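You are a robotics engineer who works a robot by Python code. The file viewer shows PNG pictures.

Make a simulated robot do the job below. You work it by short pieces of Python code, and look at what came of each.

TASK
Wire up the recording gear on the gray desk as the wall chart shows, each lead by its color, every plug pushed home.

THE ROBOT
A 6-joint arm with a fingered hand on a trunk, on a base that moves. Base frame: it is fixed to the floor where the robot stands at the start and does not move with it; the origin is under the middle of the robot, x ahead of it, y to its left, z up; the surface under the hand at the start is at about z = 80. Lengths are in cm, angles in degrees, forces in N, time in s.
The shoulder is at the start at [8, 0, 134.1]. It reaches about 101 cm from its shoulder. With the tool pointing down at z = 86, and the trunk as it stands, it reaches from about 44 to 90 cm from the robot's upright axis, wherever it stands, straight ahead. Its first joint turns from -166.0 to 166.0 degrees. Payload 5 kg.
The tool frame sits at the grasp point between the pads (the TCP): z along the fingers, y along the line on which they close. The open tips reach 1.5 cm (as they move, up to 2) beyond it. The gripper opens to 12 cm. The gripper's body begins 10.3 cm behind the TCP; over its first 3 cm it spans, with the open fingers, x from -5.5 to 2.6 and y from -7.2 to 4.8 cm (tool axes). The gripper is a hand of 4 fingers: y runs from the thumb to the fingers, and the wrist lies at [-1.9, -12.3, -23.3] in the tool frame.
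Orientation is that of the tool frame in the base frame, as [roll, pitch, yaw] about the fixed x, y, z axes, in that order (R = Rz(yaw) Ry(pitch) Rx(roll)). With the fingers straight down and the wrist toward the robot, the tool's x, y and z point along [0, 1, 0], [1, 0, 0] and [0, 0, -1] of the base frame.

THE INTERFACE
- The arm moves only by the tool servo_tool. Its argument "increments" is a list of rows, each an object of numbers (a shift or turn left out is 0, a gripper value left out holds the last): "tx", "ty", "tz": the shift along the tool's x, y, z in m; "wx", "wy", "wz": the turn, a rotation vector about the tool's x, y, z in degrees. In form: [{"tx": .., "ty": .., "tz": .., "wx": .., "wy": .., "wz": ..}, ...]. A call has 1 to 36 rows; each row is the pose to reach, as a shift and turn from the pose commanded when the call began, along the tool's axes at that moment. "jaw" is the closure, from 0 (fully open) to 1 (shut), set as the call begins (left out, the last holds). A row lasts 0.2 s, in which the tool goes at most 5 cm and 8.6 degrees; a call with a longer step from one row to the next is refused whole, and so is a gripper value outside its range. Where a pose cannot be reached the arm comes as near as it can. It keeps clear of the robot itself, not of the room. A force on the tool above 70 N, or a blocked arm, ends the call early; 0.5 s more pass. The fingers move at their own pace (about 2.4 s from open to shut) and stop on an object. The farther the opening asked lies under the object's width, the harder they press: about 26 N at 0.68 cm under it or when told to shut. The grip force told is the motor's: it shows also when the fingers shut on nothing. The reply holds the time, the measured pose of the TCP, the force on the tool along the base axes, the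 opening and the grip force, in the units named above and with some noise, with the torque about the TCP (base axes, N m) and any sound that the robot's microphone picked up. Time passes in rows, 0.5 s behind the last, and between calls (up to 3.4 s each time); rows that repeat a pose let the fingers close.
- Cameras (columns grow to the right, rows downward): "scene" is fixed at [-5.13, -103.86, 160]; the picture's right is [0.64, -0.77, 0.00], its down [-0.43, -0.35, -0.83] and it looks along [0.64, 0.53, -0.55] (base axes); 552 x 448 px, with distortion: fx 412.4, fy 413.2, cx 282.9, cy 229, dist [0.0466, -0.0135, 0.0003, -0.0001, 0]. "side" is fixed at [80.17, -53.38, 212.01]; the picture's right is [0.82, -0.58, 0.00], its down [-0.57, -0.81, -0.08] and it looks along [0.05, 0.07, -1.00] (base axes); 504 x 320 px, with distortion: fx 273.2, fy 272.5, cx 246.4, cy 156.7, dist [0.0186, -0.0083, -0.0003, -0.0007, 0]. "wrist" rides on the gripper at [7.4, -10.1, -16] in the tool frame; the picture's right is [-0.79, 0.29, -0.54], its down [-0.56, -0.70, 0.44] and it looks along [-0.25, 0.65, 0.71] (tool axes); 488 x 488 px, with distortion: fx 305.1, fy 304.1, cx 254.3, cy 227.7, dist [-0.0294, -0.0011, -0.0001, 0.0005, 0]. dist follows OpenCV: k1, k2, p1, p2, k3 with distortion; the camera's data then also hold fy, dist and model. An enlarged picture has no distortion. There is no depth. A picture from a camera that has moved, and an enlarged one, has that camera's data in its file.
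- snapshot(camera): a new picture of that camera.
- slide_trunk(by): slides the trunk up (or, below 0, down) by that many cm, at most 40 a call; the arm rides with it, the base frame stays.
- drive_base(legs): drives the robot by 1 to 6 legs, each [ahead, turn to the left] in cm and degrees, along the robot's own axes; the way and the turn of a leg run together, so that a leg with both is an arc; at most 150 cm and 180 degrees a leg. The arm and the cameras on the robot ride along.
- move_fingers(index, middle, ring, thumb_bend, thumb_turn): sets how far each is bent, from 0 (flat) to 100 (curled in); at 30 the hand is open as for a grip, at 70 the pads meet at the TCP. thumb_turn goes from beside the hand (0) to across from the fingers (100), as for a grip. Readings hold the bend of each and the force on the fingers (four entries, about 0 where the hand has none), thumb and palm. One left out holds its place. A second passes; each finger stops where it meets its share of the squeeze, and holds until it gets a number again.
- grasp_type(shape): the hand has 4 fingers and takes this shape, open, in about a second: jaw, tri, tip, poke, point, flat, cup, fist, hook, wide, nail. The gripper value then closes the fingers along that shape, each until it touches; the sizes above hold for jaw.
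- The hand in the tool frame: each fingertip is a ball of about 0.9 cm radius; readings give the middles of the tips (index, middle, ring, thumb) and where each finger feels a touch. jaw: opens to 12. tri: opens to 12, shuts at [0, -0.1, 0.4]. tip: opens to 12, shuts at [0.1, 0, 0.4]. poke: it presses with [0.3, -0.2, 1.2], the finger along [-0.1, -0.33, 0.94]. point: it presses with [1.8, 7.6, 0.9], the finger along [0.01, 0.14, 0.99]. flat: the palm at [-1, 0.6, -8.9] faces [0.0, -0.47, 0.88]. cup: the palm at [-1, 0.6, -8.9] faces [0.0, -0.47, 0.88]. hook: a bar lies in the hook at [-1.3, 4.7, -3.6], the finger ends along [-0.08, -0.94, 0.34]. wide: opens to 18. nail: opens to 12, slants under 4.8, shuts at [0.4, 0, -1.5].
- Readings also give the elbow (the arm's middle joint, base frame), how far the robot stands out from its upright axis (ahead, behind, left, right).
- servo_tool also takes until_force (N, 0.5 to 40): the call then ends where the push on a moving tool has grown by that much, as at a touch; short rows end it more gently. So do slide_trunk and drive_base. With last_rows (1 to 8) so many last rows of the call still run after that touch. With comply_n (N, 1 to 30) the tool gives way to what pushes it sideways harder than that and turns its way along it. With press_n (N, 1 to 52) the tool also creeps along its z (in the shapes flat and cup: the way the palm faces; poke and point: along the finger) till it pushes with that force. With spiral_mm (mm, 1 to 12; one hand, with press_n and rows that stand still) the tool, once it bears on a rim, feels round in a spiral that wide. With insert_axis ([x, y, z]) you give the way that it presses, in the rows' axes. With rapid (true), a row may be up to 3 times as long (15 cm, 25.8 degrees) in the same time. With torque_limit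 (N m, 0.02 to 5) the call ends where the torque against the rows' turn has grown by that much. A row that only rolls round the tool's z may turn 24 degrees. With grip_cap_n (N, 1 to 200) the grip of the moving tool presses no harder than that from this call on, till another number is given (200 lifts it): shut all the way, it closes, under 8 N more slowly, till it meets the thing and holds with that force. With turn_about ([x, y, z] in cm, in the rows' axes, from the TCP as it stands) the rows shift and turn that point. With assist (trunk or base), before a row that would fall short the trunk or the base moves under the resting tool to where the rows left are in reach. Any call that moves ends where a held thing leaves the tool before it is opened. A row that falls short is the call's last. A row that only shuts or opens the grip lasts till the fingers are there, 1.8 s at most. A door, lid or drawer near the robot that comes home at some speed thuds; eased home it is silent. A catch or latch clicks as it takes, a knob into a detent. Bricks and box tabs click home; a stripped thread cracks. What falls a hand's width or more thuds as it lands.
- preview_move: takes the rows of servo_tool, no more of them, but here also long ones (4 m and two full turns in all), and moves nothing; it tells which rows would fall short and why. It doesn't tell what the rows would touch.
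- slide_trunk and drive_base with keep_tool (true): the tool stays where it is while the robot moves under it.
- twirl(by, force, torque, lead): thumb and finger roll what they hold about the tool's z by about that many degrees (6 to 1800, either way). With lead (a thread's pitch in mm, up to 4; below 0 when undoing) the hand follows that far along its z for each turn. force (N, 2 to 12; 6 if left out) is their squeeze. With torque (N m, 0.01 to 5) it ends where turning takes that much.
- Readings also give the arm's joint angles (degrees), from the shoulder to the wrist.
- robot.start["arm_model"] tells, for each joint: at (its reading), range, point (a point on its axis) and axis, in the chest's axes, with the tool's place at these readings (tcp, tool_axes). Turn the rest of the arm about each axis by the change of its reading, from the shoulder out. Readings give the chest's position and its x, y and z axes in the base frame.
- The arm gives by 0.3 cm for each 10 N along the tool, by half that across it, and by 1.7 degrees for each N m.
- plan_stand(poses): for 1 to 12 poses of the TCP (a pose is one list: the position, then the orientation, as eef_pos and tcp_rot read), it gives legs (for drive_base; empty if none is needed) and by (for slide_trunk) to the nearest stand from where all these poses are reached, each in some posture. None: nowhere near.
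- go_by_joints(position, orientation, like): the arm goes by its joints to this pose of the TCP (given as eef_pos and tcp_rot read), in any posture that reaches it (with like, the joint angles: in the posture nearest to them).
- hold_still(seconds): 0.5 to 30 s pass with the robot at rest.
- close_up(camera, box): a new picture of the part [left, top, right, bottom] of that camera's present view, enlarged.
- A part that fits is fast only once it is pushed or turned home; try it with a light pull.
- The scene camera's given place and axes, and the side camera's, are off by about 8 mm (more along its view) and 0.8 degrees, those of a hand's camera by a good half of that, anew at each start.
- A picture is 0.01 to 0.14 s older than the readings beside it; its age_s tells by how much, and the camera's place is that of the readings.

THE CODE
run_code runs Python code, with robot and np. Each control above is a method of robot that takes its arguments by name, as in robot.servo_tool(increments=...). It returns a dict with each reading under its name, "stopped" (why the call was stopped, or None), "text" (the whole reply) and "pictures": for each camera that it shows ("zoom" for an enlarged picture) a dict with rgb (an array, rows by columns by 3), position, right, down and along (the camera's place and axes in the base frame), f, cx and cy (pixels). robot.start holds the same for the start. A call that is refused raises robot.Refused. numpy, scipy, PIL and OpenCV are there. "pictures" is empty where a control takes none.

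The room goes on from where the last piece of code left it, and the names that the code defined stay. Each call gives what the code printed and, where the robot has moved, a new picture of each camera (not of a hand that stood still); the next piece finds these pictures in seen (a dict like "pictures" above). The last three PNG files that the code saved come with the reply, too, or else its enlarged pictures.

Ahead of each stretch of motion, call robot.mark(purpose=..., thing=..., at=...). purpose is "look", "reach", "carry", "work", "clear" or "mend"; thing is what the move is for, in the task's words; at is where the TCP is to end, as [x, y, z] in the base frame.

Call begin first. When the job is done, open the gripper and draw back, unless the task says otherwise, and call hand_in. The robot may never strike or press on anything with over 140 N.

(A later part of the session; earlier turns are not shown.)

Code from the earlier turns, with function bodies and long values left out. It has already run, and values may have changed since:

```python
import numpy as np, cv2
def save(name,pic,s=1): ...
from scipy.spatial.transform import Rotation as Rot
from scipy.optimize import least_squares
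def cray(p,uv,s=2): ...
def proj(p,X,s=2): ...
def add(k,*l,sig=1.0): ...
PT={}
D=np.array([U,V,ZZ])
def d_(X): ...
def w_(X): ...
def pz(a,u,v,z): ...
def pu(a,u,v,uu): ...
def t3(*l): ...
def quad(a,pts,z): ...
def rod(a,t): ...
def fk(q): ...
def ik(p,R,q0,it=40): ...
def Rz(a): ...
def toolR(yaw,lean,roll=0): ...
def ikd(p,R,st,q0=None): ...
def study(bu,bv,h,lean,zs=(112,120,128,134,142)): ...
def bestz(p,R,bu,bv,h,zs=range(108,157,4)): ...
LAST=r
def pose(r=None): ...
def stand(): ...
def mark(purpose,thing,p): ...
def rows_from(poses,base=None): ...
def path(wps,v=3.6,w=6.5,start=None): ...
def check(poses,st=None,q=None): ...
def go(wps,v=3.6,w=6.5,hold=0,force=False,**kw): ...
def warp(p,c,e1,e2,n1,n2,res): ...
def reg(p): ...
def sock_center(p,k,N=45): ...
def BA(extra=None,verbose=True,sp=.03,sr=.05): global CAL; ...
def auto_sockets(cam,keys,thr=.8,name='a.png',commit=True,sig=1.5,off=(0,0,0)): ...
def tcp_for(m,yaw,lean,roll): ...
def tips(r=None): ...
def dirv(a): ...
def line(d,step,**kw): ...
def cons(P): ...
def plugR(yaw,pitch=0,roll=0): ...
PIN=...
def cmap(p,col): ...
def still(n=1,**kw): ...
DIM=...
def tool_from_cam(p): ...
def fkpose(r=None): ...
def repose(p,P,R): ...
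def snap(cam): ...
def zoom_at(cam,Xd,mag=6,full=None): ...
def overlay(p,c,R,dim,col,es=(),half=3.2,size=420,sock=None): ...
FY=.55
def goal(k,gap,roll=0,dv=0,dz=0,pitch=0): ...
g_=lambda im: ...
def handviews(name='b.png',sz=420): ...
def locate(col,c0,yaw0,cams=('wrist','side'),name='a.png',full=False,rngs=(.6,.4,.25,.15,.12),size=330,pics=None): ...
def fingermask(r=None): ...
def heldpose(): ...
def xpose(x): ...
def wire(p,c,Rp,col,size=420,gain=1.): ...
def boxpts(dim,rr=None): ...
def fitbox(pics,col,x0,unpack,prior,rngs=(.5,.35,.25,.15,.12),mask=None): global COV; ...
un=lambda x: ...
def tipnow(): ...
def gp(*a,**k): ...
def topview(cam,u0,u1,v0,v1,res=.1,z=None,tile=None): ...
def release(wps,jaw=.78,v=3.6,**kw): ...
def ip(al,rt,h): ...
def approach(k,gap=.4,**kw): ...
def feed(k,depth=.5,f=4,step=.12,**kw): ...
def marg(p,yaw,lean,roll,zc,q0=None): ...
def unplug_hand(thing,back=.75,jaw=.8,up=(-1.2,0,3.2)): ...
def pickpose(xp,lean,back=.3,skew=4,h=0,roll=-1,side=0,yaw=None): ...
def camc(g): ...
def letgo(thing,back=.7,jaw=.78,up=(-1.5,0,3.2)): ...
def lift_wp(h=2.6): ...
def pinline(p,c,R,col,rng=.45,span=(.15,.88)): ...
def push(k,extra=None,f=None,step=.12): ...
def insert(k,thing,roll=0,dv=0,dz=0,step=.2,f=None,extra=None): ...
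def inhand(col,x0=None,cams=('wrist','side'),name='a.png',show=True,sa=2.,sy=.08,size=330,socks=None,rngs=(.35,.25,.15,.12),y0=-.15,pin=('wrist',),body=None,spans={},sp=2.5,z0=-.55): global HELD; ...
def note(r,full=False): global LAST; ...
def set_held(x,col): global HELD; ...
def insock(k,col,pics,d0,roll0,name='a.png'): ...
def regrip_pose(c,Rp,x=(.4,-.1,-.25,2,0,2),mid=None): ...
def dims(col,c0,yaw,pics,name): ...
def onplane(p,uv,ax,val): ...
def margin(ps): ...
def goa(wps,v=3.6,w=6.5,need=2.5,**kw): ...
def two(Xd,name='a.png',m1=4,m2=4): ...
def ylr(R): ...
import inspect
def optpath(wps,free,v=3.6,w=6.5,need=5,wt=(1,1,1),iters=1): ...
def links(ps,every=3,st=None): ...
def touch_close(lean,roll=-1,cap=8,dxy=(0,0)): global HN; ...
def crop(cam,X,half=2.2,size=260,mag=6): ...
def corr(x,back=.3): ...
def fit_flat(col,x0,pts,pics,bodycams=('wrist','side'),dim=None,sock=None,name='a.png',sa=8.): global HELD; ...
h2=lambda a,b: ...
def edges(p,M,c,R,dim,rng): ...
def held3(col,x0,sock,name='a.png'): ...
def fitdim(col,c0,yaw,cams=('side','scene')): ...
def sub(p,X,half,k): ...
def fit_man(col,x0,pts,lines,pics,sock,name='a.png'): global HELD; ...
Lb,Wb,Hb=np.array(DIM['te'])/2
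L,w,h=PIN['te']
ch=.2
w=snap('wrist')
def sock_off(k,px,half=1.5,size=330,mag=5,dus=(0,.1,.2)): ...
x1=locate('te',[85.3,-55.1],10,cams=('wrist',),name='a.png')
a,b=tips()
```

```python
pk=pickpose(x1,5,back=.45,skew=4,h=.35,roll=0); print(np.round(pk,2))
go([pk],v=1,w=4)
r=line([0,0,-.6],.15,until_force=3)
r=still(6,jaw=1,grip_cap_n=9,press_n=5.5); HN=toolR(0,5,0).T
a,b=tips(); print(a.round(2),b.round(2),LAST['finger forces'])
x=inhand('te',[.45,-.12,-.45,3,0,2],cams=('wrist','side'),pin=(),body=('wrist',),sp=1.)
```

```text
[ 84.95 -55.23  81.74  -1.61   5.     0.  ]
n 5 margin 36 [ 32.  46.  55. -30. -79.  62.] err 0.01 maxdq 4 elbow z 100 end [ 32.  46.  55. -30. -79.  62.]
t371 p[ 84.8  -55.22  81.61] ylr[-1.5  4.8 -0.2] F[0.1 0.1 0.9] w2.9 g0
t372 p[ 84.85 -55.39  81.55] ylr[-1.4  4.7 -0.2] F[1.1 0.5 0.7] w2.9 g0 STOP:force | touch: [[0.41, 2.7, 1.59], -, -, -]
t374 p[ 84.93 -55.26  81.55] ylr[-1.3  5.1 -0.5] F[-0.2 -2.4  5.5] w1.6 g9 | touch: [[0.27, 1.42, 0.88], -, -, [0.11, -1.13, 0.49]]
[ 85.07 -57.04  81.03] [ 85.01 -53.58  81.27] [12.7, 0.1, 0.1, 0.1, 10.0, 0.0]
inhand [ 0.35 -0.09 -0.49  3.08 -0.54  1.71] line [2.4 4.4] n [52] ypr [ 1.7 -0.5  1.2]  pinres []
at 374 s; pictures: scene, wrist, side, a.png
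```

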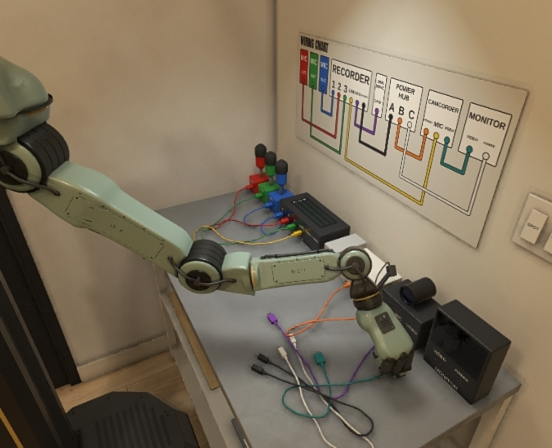

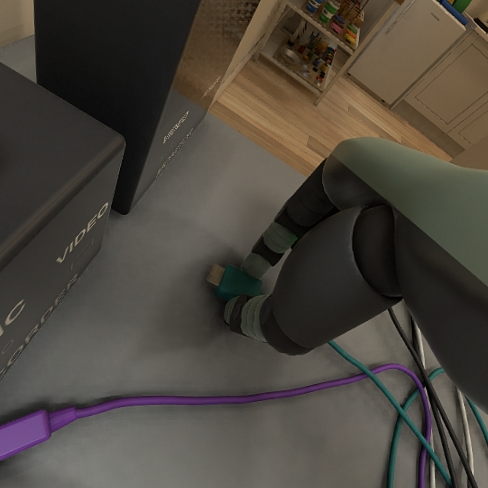

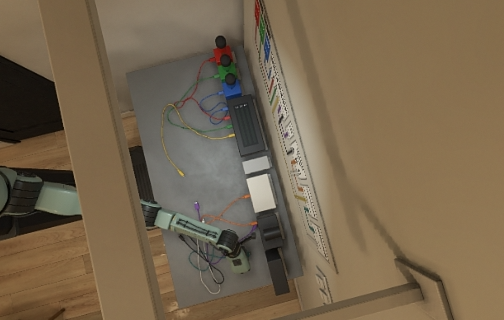

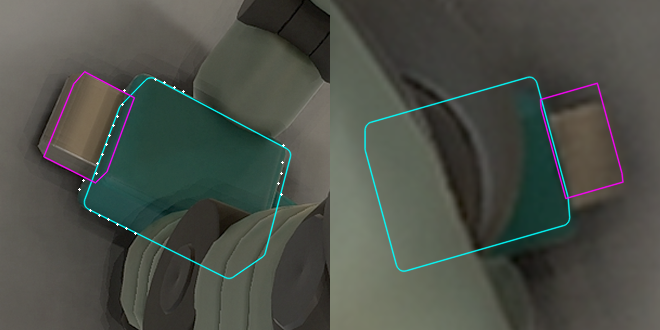

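```python
g=goal('cV',1.4,roll=0,dz=.07)
mark('carry','teal plug to camcorder VIDEO',g[:3])
go([lift_wp(1.6),(87.3,-52.3,84.2)+g[3:],(g[0]-1,g[1],g[2])+g[3:],g],v=1.8,hold=1)
print(LAST['finger forces'],LAST['fingertips'])
x=held3('te',HELD['x'],'cV',name='c.png')
p=HELD['pics']; save('a.png',g_(p[0]['rgb']),2)
im,fS=sub(p[1],tipnow()-[1,0,0],30,10); im2,fC=sub(p[2],heldpose()[0],50,6); save('b.png',np.hstack([im,im2]))
```

```text
n 8 margin 33 [ 27.  48.  55. -33. -82.  66.] err 0.01 maxdq 4 elbow z 102 end [ 26.  51.  50. -34. -80.  69.]
t376 p[ 89.86 -51.15  84.07] ylr[-2.3  5.2 -1.4] F[ 0.4 -0.3 -0.3] w1.6 g9 | touch: [[0.11, 1.09, 0.51], -, -, [0.04, -1.04, 0.41]]
[8.4, 0.1, 0.0, 0.0, 8.4, 0.0] [[0.13, 1.77, 0.55], [-1.14, -0.29, -6.96], [-3.33, -0.47, -7.79], [0.01, -1.68, 0.27]]
[ 0.46 -0.12 -0.53  1.2  -5.7   2.65] sd [0.01 0.02 0.03 0.47 0.84 2.6 ] ypr [-1.2 -5.5  1.2] tip-sock [-1.36 -0.06 -0.5 ] [-0.6 -0.1 -0.2 -1.1 -0.1]
at 376 s; pictures: scene, wrist, side, c.png, a.png, b.png
```

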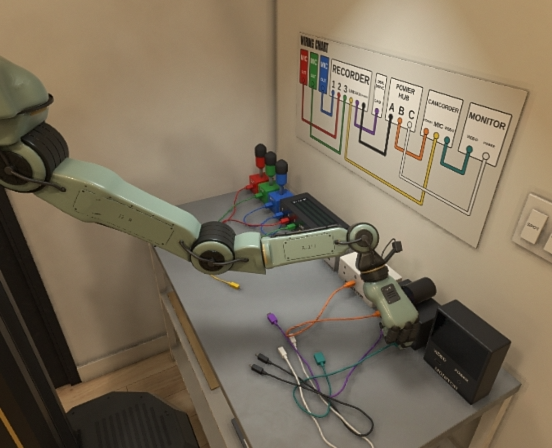

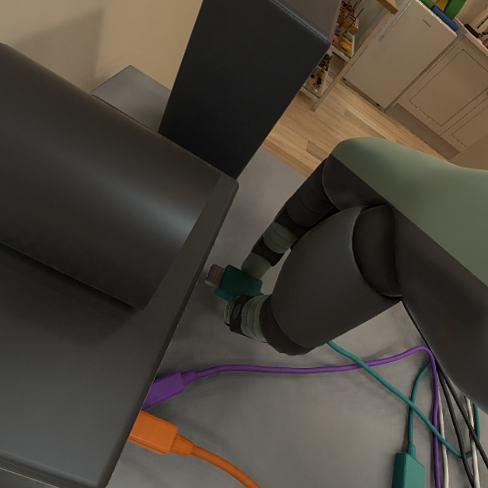

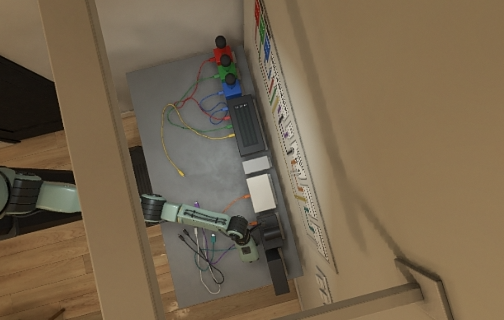

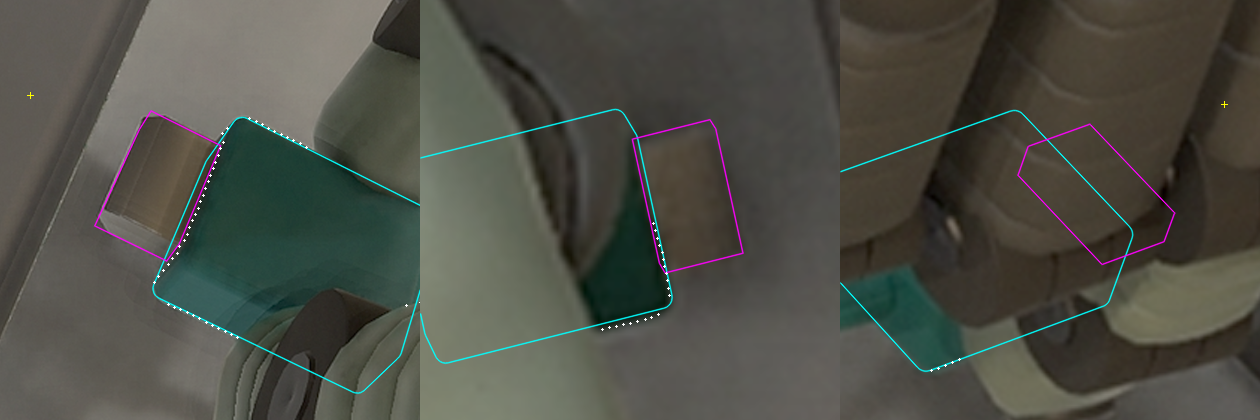

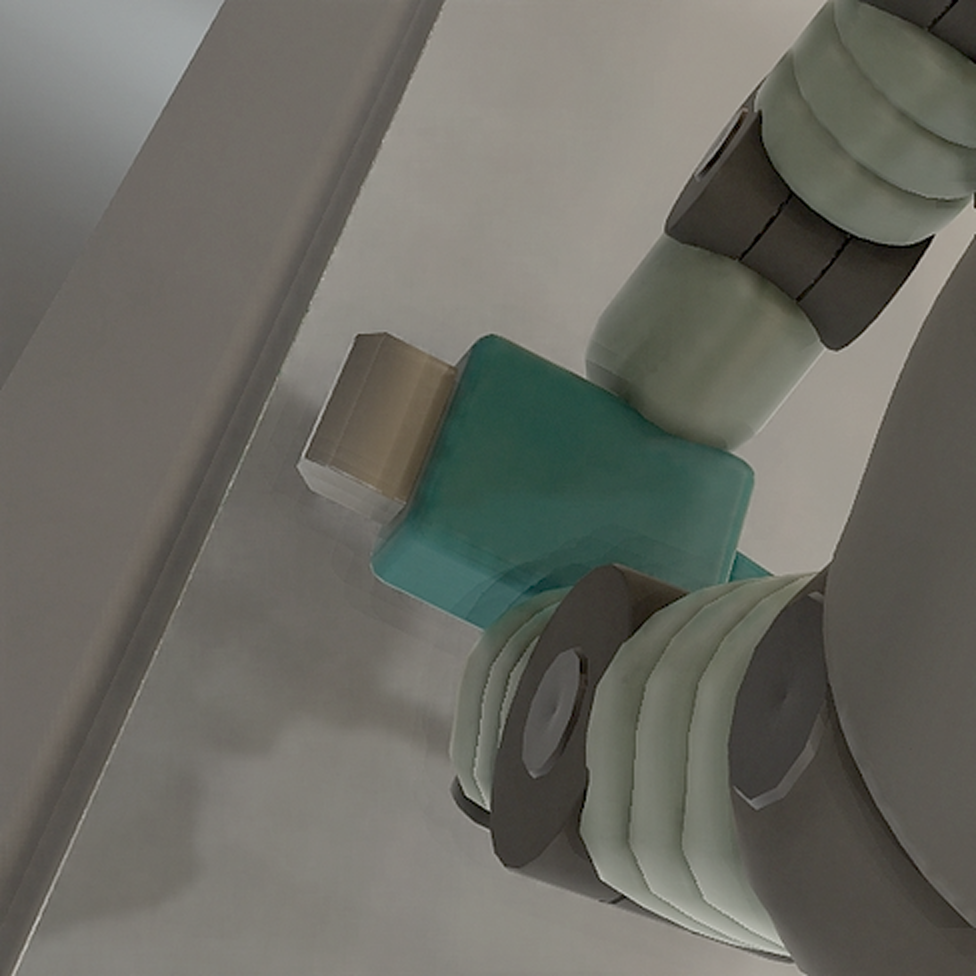

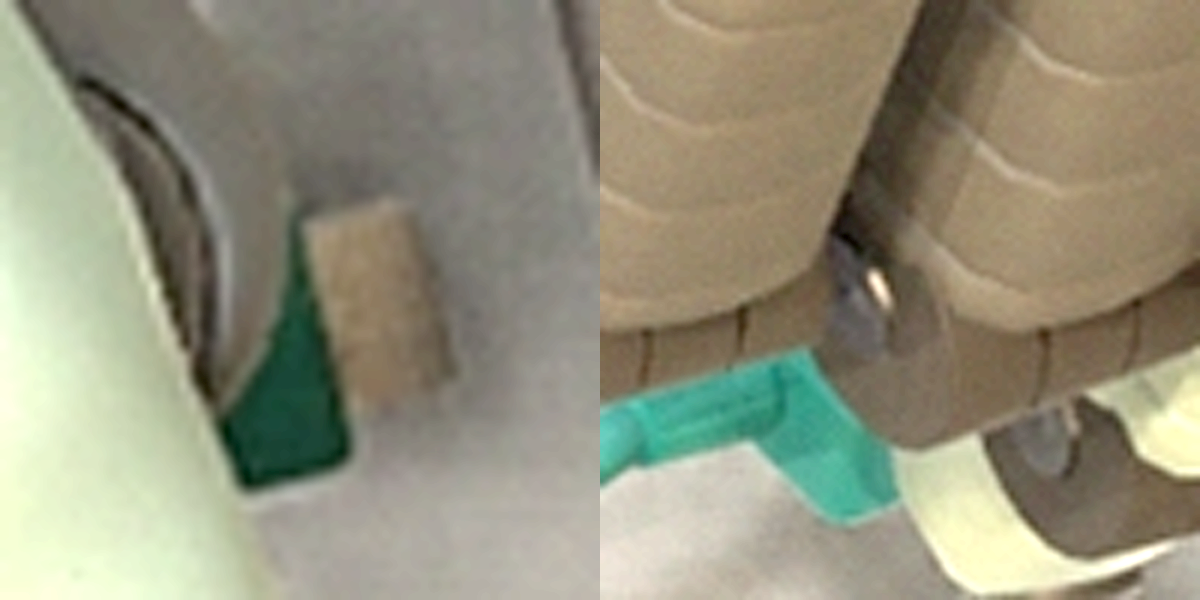

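```python
pw,ps_,pc=p
def fit_w(col,x0,pts,lines,sock=None,zs=.04,ps=1.,name='a.png',z0=-.57):
    P,R=pose(); a,b=tips(); m=(a+b)/2; Rn=R@HN; dim=DIM[col]
    un=lambda x:(m+Rn@x[:3],Rn@plugR(*x[3:6]),dim)
    def f(x):
        c,Rp,_=un(x); r=[(x[2]-z0)/zs,x[4]/ps,(x[5]-1.5)/2.5]
        pj=lambda p,l:proj(p,np.array([c+Rp@np.array(l)])@D,1)[0]
        for p,q,l in pts:
            sc=p['f']/((w_(c)-p['position'])@p['along']); r+=list((pj(p,l)-q)/sc/.02)
        for p,qs,l0,l1 in lines:
            sc=p['f']/((w_(c)-p['position'])@p['along']); A,B=pj(p,l0),pj(p,l1); nn=np.array([(B-A)[1],-(B-A)[0]]); nn/=np.linalg.norm(nn)
            r+=[(A-q)/sc@nn/.02 for q in qs]
        return np.array(r)
    s=least_squares(f,np.array(x0,float),loss='soft_l1'); x=s.x; c,Rp,_=un(x)
    global HELD; HELD=dict(col=col,c=R.T@(c-P),R=R.T@Rp,x=x,pics=HELD.get('pics'))
    e=Rot.from_matrix(Rp).as_euler('ZYX',degrees=True)*[1,-1,1]
    print(x.round(2),'ypr',e.round(1),'tip-sock',(tipnow()-d_(PT[sock])).round(2),'cost %.1f'%s.cost)
    save(name,np.hstack([overlay(q,c,Rp,dim,col,size=420,sock=sock,half=2.5) for q in HELD['pics']])); return x
pts=[(pw,h2(385,333),[Lb+L-ch,-w/2,h/2]),(pw,h2(331,469),[Lb+L-ch,w/2,h/2]),(pw,h2(311,489),[Lb+L-ch,w/2,-h/2])] if False else []
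w_p=PIN['te'][1]; w2=w_p/2; hh=PIN['te'][2]/2; L=PIN['te'][0]; e=.045
pts=[(pw,h2(385,333),[Lb+L-ch,-w2,hh]),(pw,h2(331,469),[Lb+L-ch,w2,hh]),(pw,h2(311,489),[Lb+L-ch,w2,-hh])]
lines=[(pw,[h2(385,333),h2(455,366)],[0,-w2,hh],[3,-w2,hh]),(pw,[h2(331,469),h2(403,502)],[0,w2,hh],[3,w2,hh]),(pw,[h2(311,489),h2(380,523)],[0,w2,-hh],[3,w2,-hh]),
 (pw,[h2(500,337),h2(560,366),h2(620,396),h2(735,453)],[-1,-Wb+e,Hb-e],[1,-Wb+e,Hb-e]),(pw,[h2(382,582),h2(480,628)],[-1,Wb-e,-Hb+e],[1,Wb-e,-Hb+e]),
 (pw,[h2(753,480),h2(730,575)],[-Lb+e/2,-1,Hb-e*1.5],[-Lb+e/2,1,Hb-e*1.5]),(pw,[h2(385,333),h2(331,469)],[Lb+L-ch,-1,hh],[Lb+L-ch,1,hh])]
for zs,ps in ((.3,10),(.04,10),(.04,.7)): x=fit_w('te',[.46,-.12,-.57,1.5,0,2],pts,lines,'cV',zs,ps)
```

```text
[ 0.56  0.08 -0.17  3.21 -2.43  3.26] ypr [ 0.8 -2.3  1.9] tip-sock [-1.25  0.23 -0.03] cost 3.3
[ 0.49 -0.08 -0.43  2.81 -3.69  1.83] ypr [ 0.4 -3.6  0.4] tip-sock [-1.32  0.05 -0.33] cost 9.0
[ 0.52 -0.05 -0.39  3.64 -1.58  1.81] ypr [ 1.3 -1.5  0.4] tip-sock [-1.29  0.11 -0.21] cost 11.8
at 376 s; pictures: a.png
```

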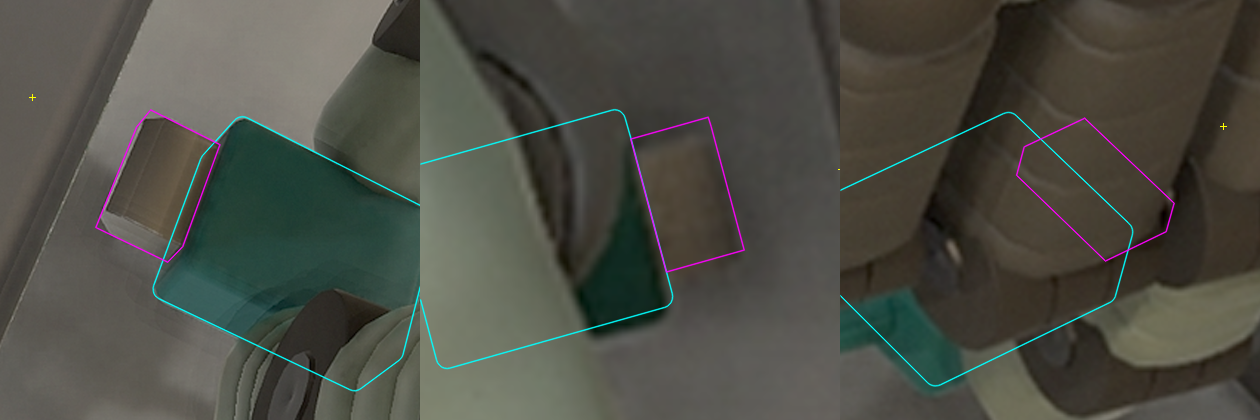

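```python
set_held([.48,-.14,-.57,3.,-.7,2.2],'te'); print((tipnow()-d_(PT['cV'])).round(2))
PT['cV']=PT['cV']+w_([.13,-.02,.07])-w_([0,0,0])
mark('work','teal plug into camcorder VIDEO',goal('cV',-.9)[:3])
kw=dict(roll=0)
r=note(robot.servo_tool(increments=rows_from([gp('cV',q,**kw) for q in (1.2,.8,.5,.3,.3)])))
print('tip-sock',(tipnow()-d_(PT['cV'])).round(2))
```

```text
[-1.33 -0.01 -0.35]
t377 p[ 91.08 -51.15  84.43] ylr[-3.   5.9 -2.2] F[ 0.5  0.1 -0.6] w1.6 g9 | touch: [[0.24, 1.13, 0.49], -, -, [0.12, -0.97, 0.35]]
tip-sock [-0.23 -0.04 -0.02]
at 377 s; pictures: scene, wrist, side
```

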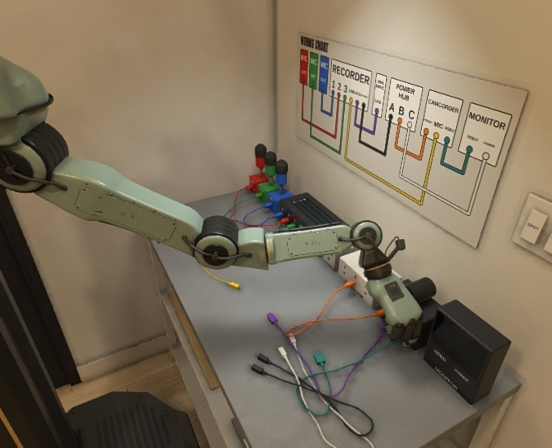

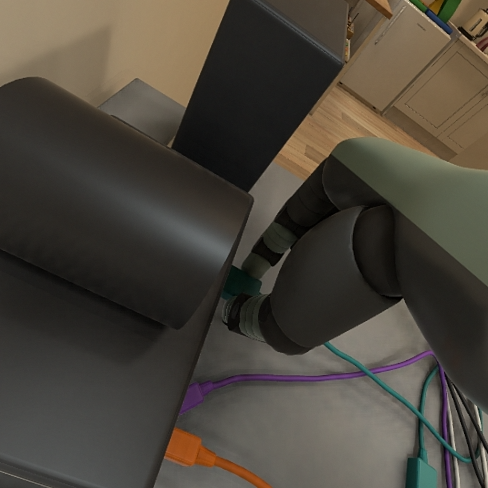

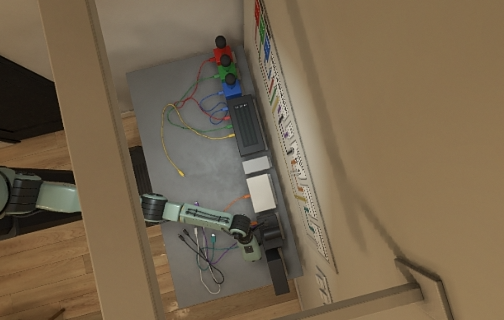

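```python
r=line(dirv(FY)*.8,.1,until_force=3); print('tip-sock',(tipnow()-d_(PT['cV'])).round(2),LAST['finger forces'],LAST['fingertips'])
def chk(k,name='a.png',off=(0,0,0)):
    pics=[zoom_at(c,tipnow()-[1,0,0],4 if c=='wrist' else 6) for c in ('wrist','side','scene')]
    c,Rp=heldpose(); col=HELD['col']; save(name,np.hstack([overlay(q,c-np.array(off)*(q['cam']!='wrist'),Rp,DIM[col],col,size=420,sock=k,half=2.5) for q in pics]))
chk('cV',off=(.1,.17,0))
```

```text
t379 p[ 91.27 -51.28  84.28] ylr[-3.   5.9 -2.2] F[-1.4 -0.2 -0.4] w1.5 g9 STOP:force | touch: [[0.11, 1.24, 0.51], -, -, [0.01, -0.96, 0.41]]
tip-sock [-0.04 -0.16 -0.17] [8.5, 0.0, 0.1, 0.0, 8.4, 0.0] [[0.26, 1.75, 0.58], [-1.14, -0.29, -6.96], [-3.33, -0.47, -7.79], [-0.05, -1.68, 0.34]]
at 379 s; pictures: scene, wrist, side, a.png
```

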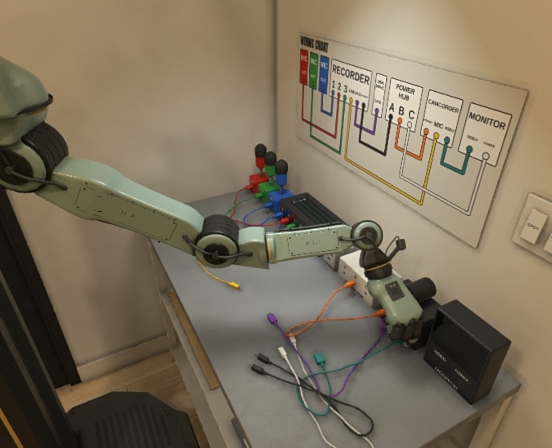

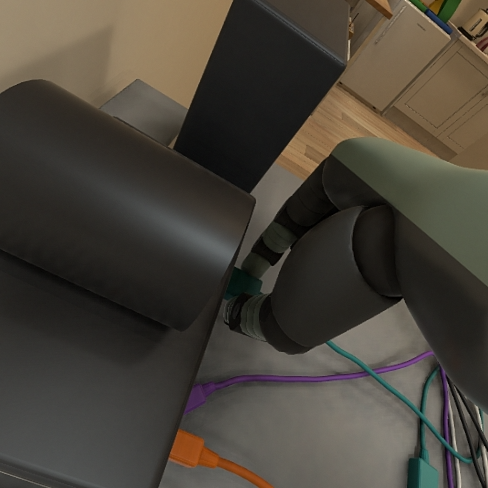

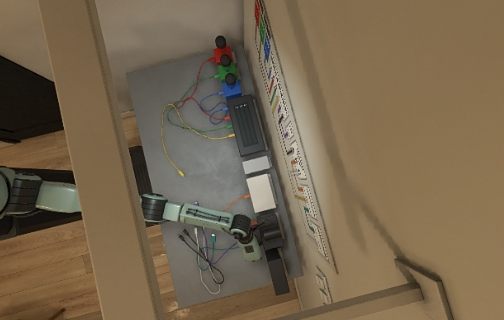

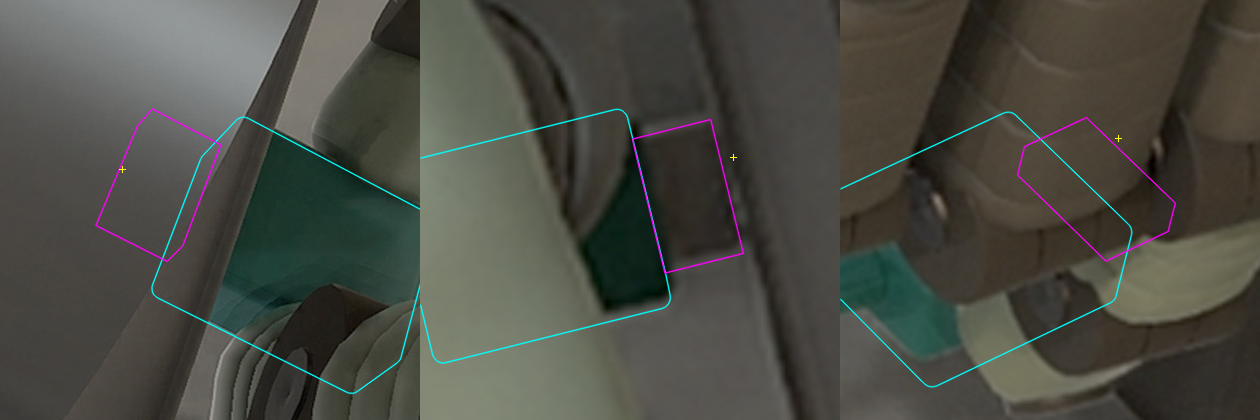

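```python
pics=[zoom_at(c,tipnow()-[1.5,0,0],4 if c=='wrist' else 6) for c in ('wrist','side','scene')]
pw,ps_,pc=pics
im,fS=sub(ps_,tipnow()-[.7,0,0],30,12); save('a.png',im)
im2,fC=sub(pc,heldpose()[0]-[1,0,0],45,9); save('b.png',im2)
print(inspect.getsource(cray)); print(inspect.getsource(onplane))
import types
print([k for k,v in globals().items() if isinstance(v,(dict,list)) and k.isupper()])
```

```text
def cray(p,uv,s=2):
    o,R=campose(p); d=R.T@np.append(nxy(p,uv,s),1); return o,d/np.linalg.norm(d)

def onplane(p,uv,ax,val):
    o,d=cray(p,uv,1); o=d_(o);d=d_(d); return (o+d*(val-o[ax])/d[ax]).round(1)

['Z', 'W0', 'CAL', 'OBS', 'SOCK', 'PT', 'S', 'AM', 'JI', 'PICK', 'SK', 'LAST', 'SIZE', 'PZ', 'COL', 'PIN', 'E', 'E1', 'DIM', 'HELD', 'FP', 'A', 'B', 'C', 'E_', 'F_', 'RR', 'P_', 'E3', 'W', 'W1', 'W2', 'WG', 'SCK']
at 379 s; pictures: a.png, b.png
```

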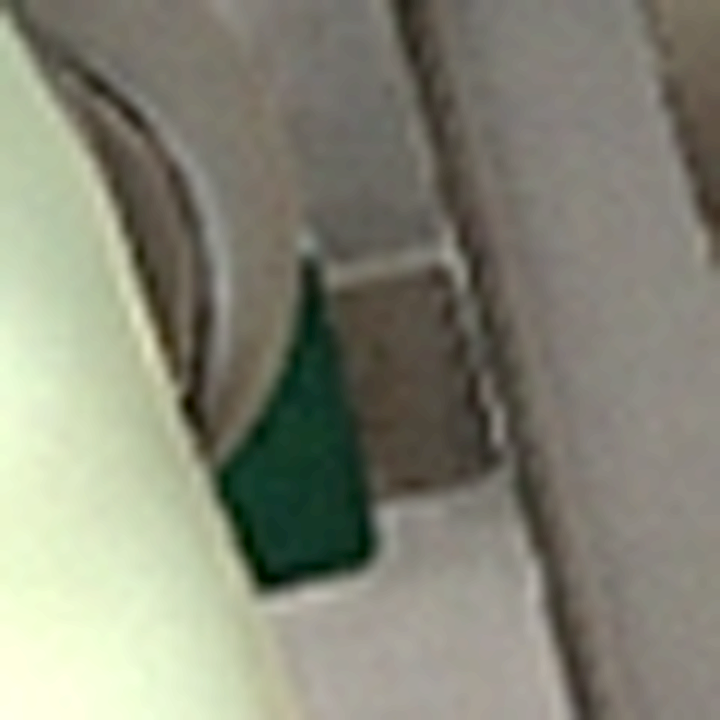

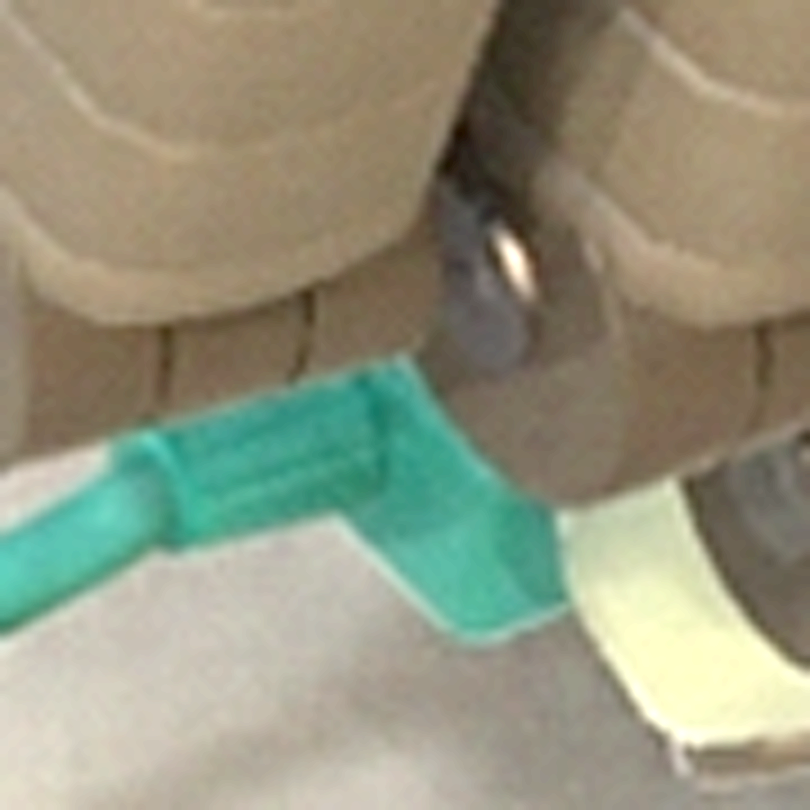

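```python
def onp(p,uv,ax,val):
    o,d=cray(p,uv,1); o=d_(o);d=d_(d); return o+d*(val-o[ax])/d[ax]
z=83.45
A=onp(ps_,fS(390,270),2,z); B=onp(ps_,fS(435,490),2,z+.2); print('pin sides',A.round(2),B.round(2),'mid v',((A+B)/2)[1].round(2))
Cb=onp(ps_,fS(320,581),2,z+.5); print('body right',Cb.round(2),'-> centre v',(Cb[1]+1.02).round(2))
Fr=onp(ps_,fS(352,400),2,z+.5); print('body front u',Fr.round(2))
F1=onp(ps_,fS(390,10),2,89.5);F2=onp(ps_,fS(562,700),2,89.5); print('face',F1.round(2),F2.round(2))
P0=d_(PT['cV'])-[.13,-.02,.07]; uv=proj(pc,np.array([P0])@D,1)[0]
for uf in (94.03,94.1,94.17): print('socket on scene ray',onp(pc,uv,0,uf).round(2))
vc=((A+B)/2)[1]
for Lq in (2.72,2.8):
    ur=Fr[0]-Lq
    q1=onp(pc,fC(530,624),1,vc-1.02+.045); q2=onp(pc,fC(400,577),0,ur+.045); print(Lq,'bottom right edge',q1.round(2),'rear bottom edge',q2.round(2),'axis z',(q1[2]+.555).round(2),(q2[2]+.555).round(2))
r1=onp(pc,fC(190,548),1,vc); r2=onp(pc,fC(335,513),1,vc); r3=onp(pc,fC(130,432),1,vc); print(r1.round(2),r2.round(2),r3.round(2),'relief axis z',onp(pc,fC(150,490),1,vc).round(2))
```

```text
pin sides [ 93.66 -50.93  83.45] [ 93.6  -52.29  83.65] mid v -51.61
body right [ 92.75 -52.59  83.95] -> centre v -51.57
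body front u [ 93.23 -51.54  83.95]
face [ 94.05 -48.02  89.5 ] [ 94.07 -52.27  89.5 ]
socket on scene ray [ 94.03 -51.35  83.43]
socket on scene ray [ 94.1  -51.3   83.35]
socket on scene ray [ 94.17 -51.24  83.26]
2.72 bottom right edge [ 90.64 -52.58  83.13] rear bottom edge [ 90.55 -51.91  82.81] axis z 83.69 83.37
2.8 bottom right edge [ 90.64 -52.58  83.13] rear bottom edge [ 90.47 -51.98  82.92] axis z 83.69 83.48
[ 89.52 -51.61  83.24] [ 90.4  -51.61  83.  ] [ 88.96 -51.61  84.28] relief axis z [ 89.17 -51.61  83.8 ]
at 379 s; pictures: none, as the robot has not moved
```

```python
def poke(d,fw,f=3,back=.2,step=.1):
    P,R=pose(); e=dirv(FY); d=np.array([0,d[0],d[1]]); ps=[(P-e*back+d*.5,R),(P-e*back+d,R)]+[(P+d+e*s,R) for s in np.arange(-back+step,fw+.01,step)]
    return note(robot.servo_tool(increments=rows_from(ps),until_force=f))
r=poke((.22,.05),.7,f=4); print('tip-sock',(tipnow()-d_(PT['cV'])).round(2),LAST['finger forces'],LAST['fingertips'])
chk('cV',off=(.1,.1,-.1))
```

```text
t381 p[ 91.53 -50.86  84.59] ylr[-3.   5.9 -2.2] F[-2.6 -0.2  0.1] w1.5 g9 STOP:force | touch: [[0.14, 1.22, 0.54], -, -, [0.03, -0.95, 0.4]]
tip-sock [0.22 0.25 0.14] [9.1, 0.0, 0.1, 0.0, 8.1, 0.0] [[0.26, 1.75, 0.58], [-1.14, -0.29, -6.96], [-3.33, -0.47, -7.79], [0.01, -1.71, 0.3]]
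at 381 s; pictures: scene, wrist, side, a.png
```

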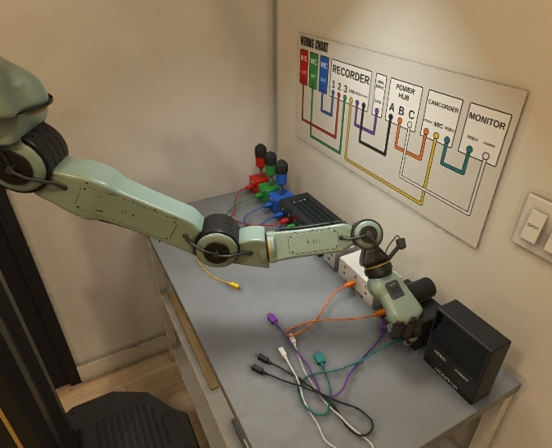

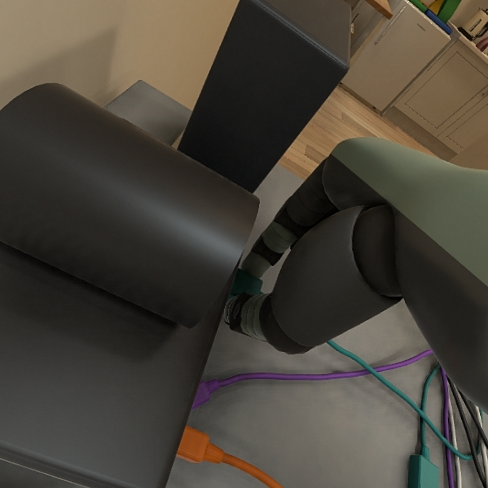

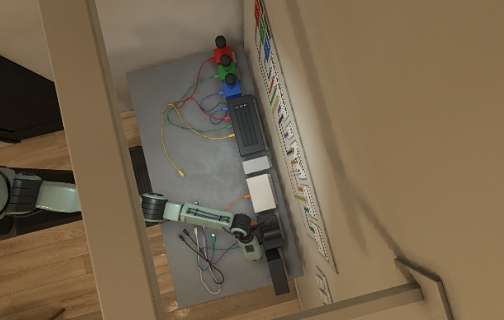

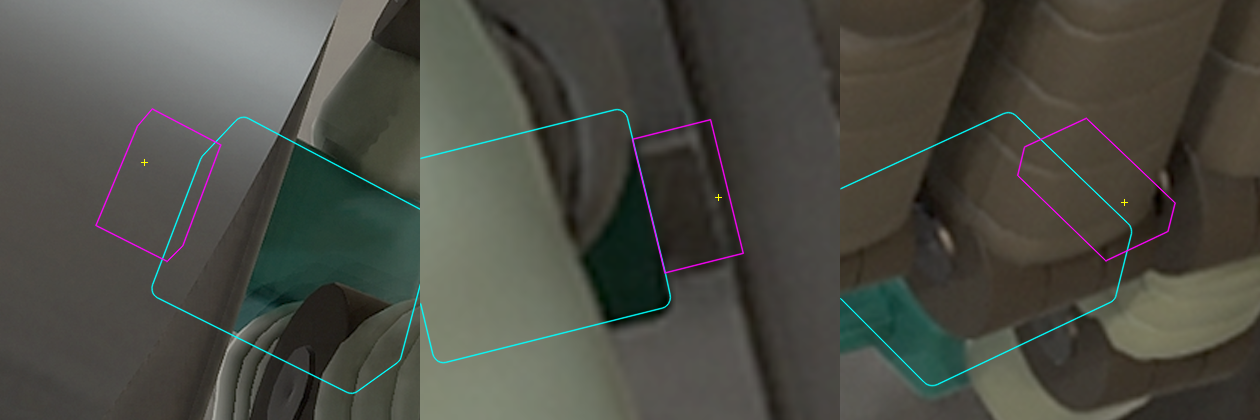

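```python
def sidefit(col,k,x0=(0.1,0,0),name='a.png'):
    "depth, side offset and yaw of the plug at socket k from the overhead camera"
    dim=DIM[col]; S_=d_(PT[k])
    def un(x):
        R=plugR(FY+x[2],0,0); return S_+[0,x[1],0]-R[:,0]*(dim[0]/2+PIN[col][0]-x[0]),R,dim
    p=zoom_at('side',S_-[1,0,0],6); x,E=fitbox([p],col,x0,un,lambda x:[x[2]/2],mask=lambda p,q:False,rngs=(.3,.2,.15,.12)); return x,p
ps_=zoom_at('side',d_(PT['cV'])-[1.5,0,0],6)
im,fS=sub(ps_,d_(PT['cV'])-[.8,0,0],30,12); save('a.png',im)
pc=zoom_at('scene',d_(PT['cV'])-[1.5,0,0],6); im2,fC=sub(pc,d_(PT['cV'])-[3.3,0,0],45,9); save('b.png',im2)
```

```text
at 381 s; pictures: a.png, b.png
```

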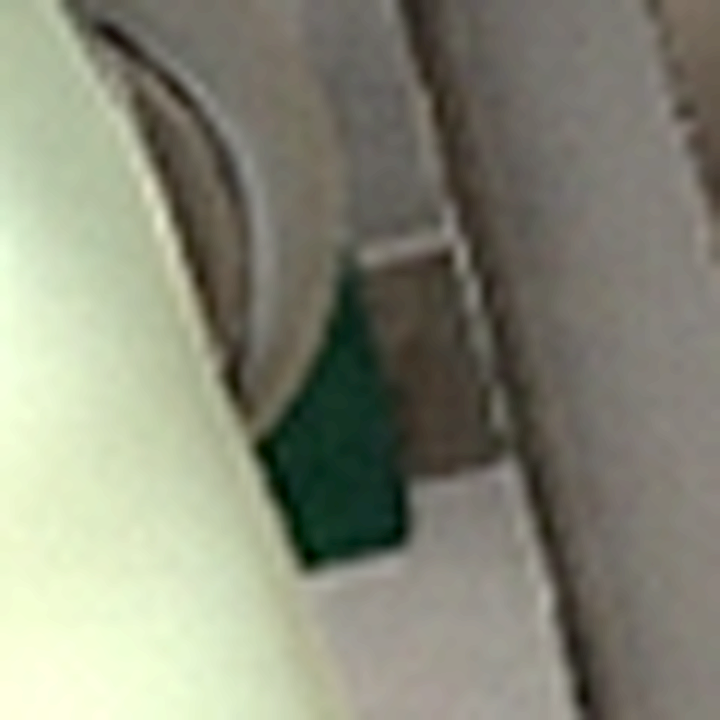

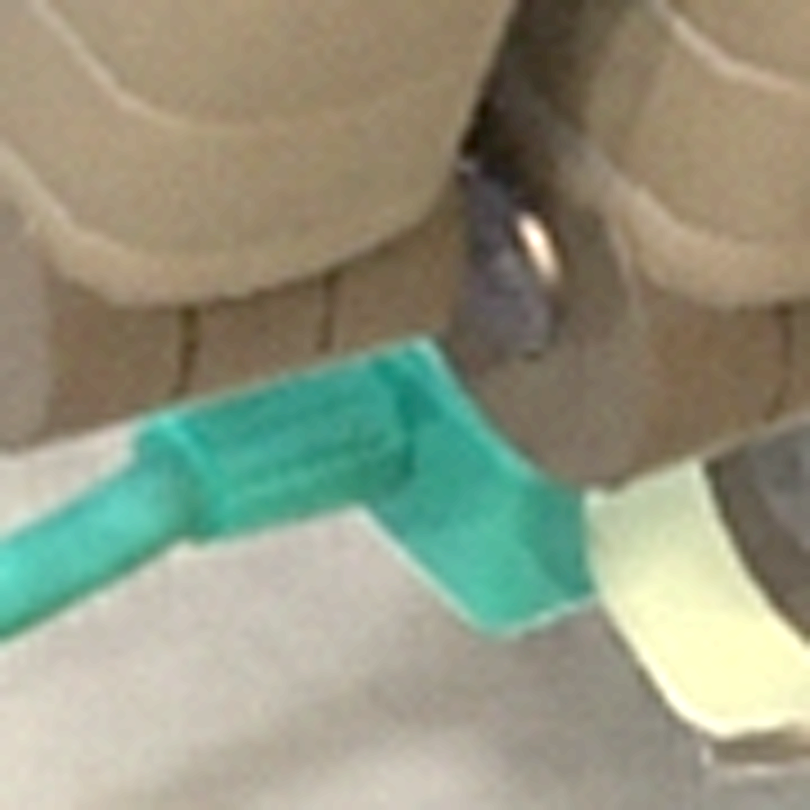

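```python
P,R=pose(); e=dirv(FY)
ps=[(P,R)]*2+[(P+e*s,R) for s in np.arange(.1,1.45,.12)]
r=note(robot.servo_tool(increments=rows_from(ps),until_force=17,grip_cap_n=200))
print(LAST['finger forces'],LAST['fingertips'])
ps_=zoom_at('side',d_(PT['cV'])-[1.5,0,0],6)
im,fS=sub(ps_,d_(PT['cV'])-[.8,0,0],45,6)
pc=zoom_at('scene',d_(PT['cV'])-[1.5,0,0],6); im2,fC=sub(pc,d_(PT['cV'])-[3.3,0,0],54,5); save('a.png',np.hstack([im,im2]))
```

```text
t384 p[ 92.27 -50.95  84.47] ylr[-3.2  5.5 -2.2] F[-12.6  -1.8   1. ] w1.4 g26 | touch: [[0.07, 1.36, 0.52], -, -, [-0.14, -0.85, 0.26]] | heard: snap
[25.2, 0.1, 0.0, 0.1, 23.8, 0.0] [[0.09, 1.81, 0.48], [-1.1, -0.25, -7.01], [-3.45, -0.42, -7.79], [-0.2, -1.5, 0.28]]
at 384 s; pictures: scene, wrist, side, a.png
```

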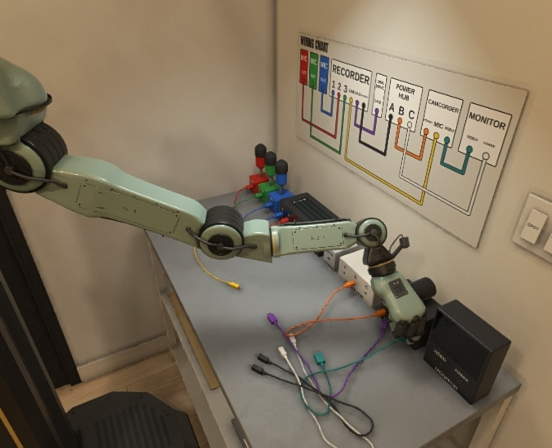

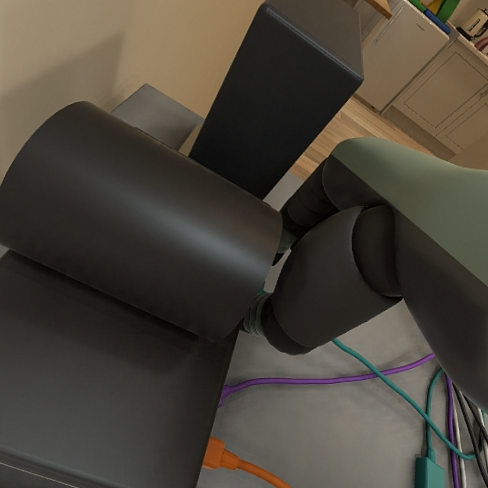

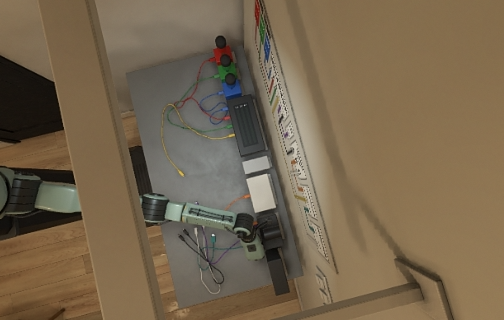

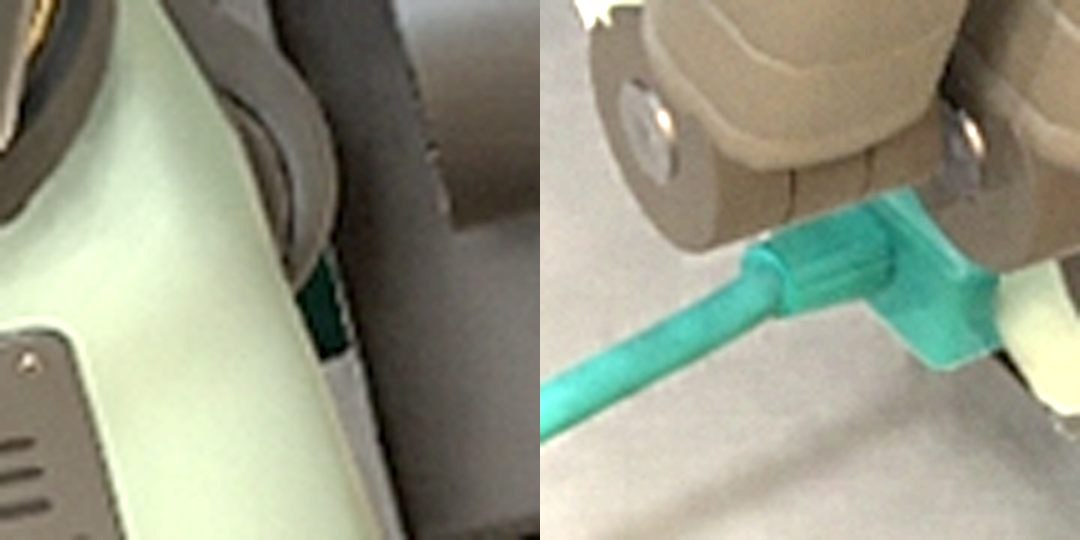

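```python
letgo('teal plug in the camcorder',back=.7,jaw=.76,up=(-7,1,4))
save('a.png',topview('scene',55,96,-70,-20,res=.055))
save('b.png',g_(zoom_at('wrist',[90,-45,81],2)['rgb']),1.6)
```

```text
t385 p[ 92.18 -50.87  84.52] ylr[-2.8  5.9 -2.2] F[-2.5 -2.7 -0.2] w1.4 g26 | touch: [[0.13, 1.24, 0.44], -, -, [-0.06, -0.81, 0.21]]
n 8 margin 24 [ 27.  43.  72. -33. -91.  61.] err 0.00 maxdq 7 elbow z 100 end [ 27.  43.  72. -33. -91.  61.]
t388 p[ 85.19 -49.97  88.49] ylr[-2.7  5.9 -2.2] F[ 0.5 -0.1  0. ] w3.0 g0
at 388 s; pictures: scene, wrist, side, a.png, b.png
```

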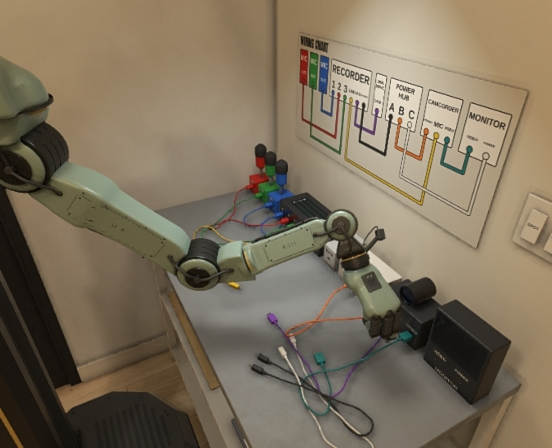

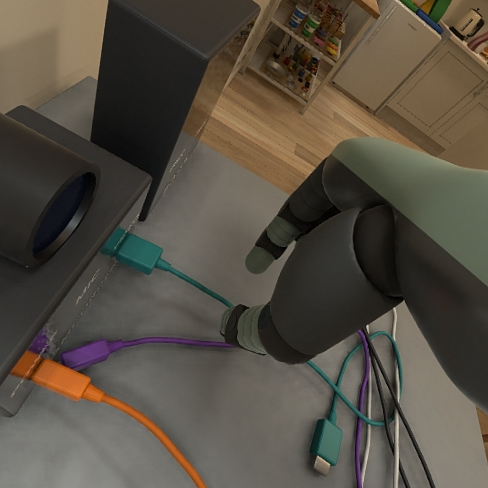

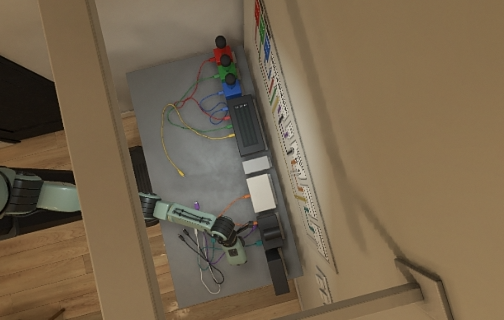

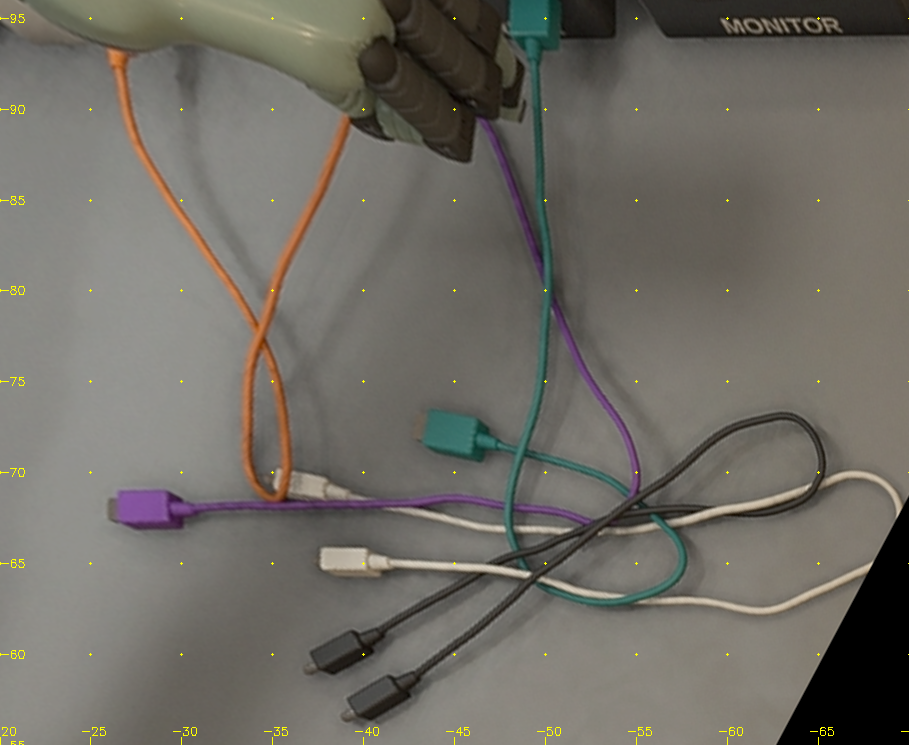

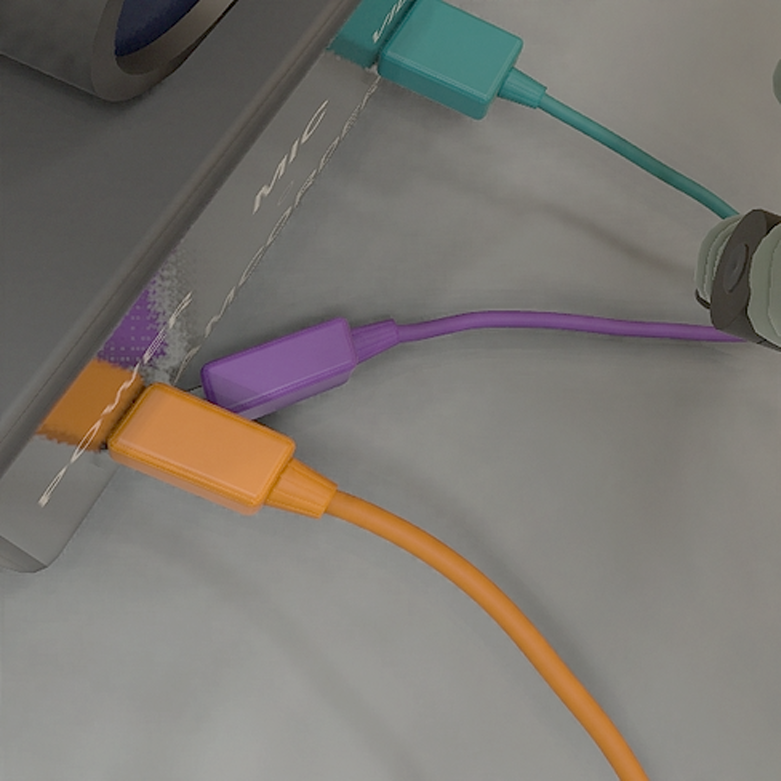

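```python
xP1=locate('pu',[67.9,-28.4],90,cams=('scene','side'),name='b.png')
pk=pickpose(xP1,5,back=.4,skew=4,h=.6,roll=-.5)
mark('reach','purple plug',pk[:3])
goa([(77,-38,92,35,6,-1),(69.5,-29.8,87,74,5,-.5),(pk[0],pk[1],pk[2]+1.8)+pk[3:],pk],jaw=.75)
x=locate('pu',xP1[:2],xP1[2],cams=('wrist','scene'))
a,b=tips(); print(a.round(2),b.round(2),np.round(corr(x,.4),2))
```

```text
pu [ 67.93 -28.34  91.16] [90, 92]
n 17 margin 13 [  30.   20.  119.   -4. -102.   13.] err 0.00 maxdq 8 elbow z 88 end [ 38.   7. 120.  24. -96. -24.]
t392 p[ 68.09 -28.86  82.24] ylr[87.1  5.  -0.3] F[ 0.1 -0.4  0.2] w3.1 g0
pu [ 68.08 -28.32  91.47] [78, 74]
[ 70.49 -28.82  81.72] [ 65.71 -28.73  81.8 ] [-0.01  0.06]
at 392 s; pictures: scene, wrist, side, b.png, a.png
```

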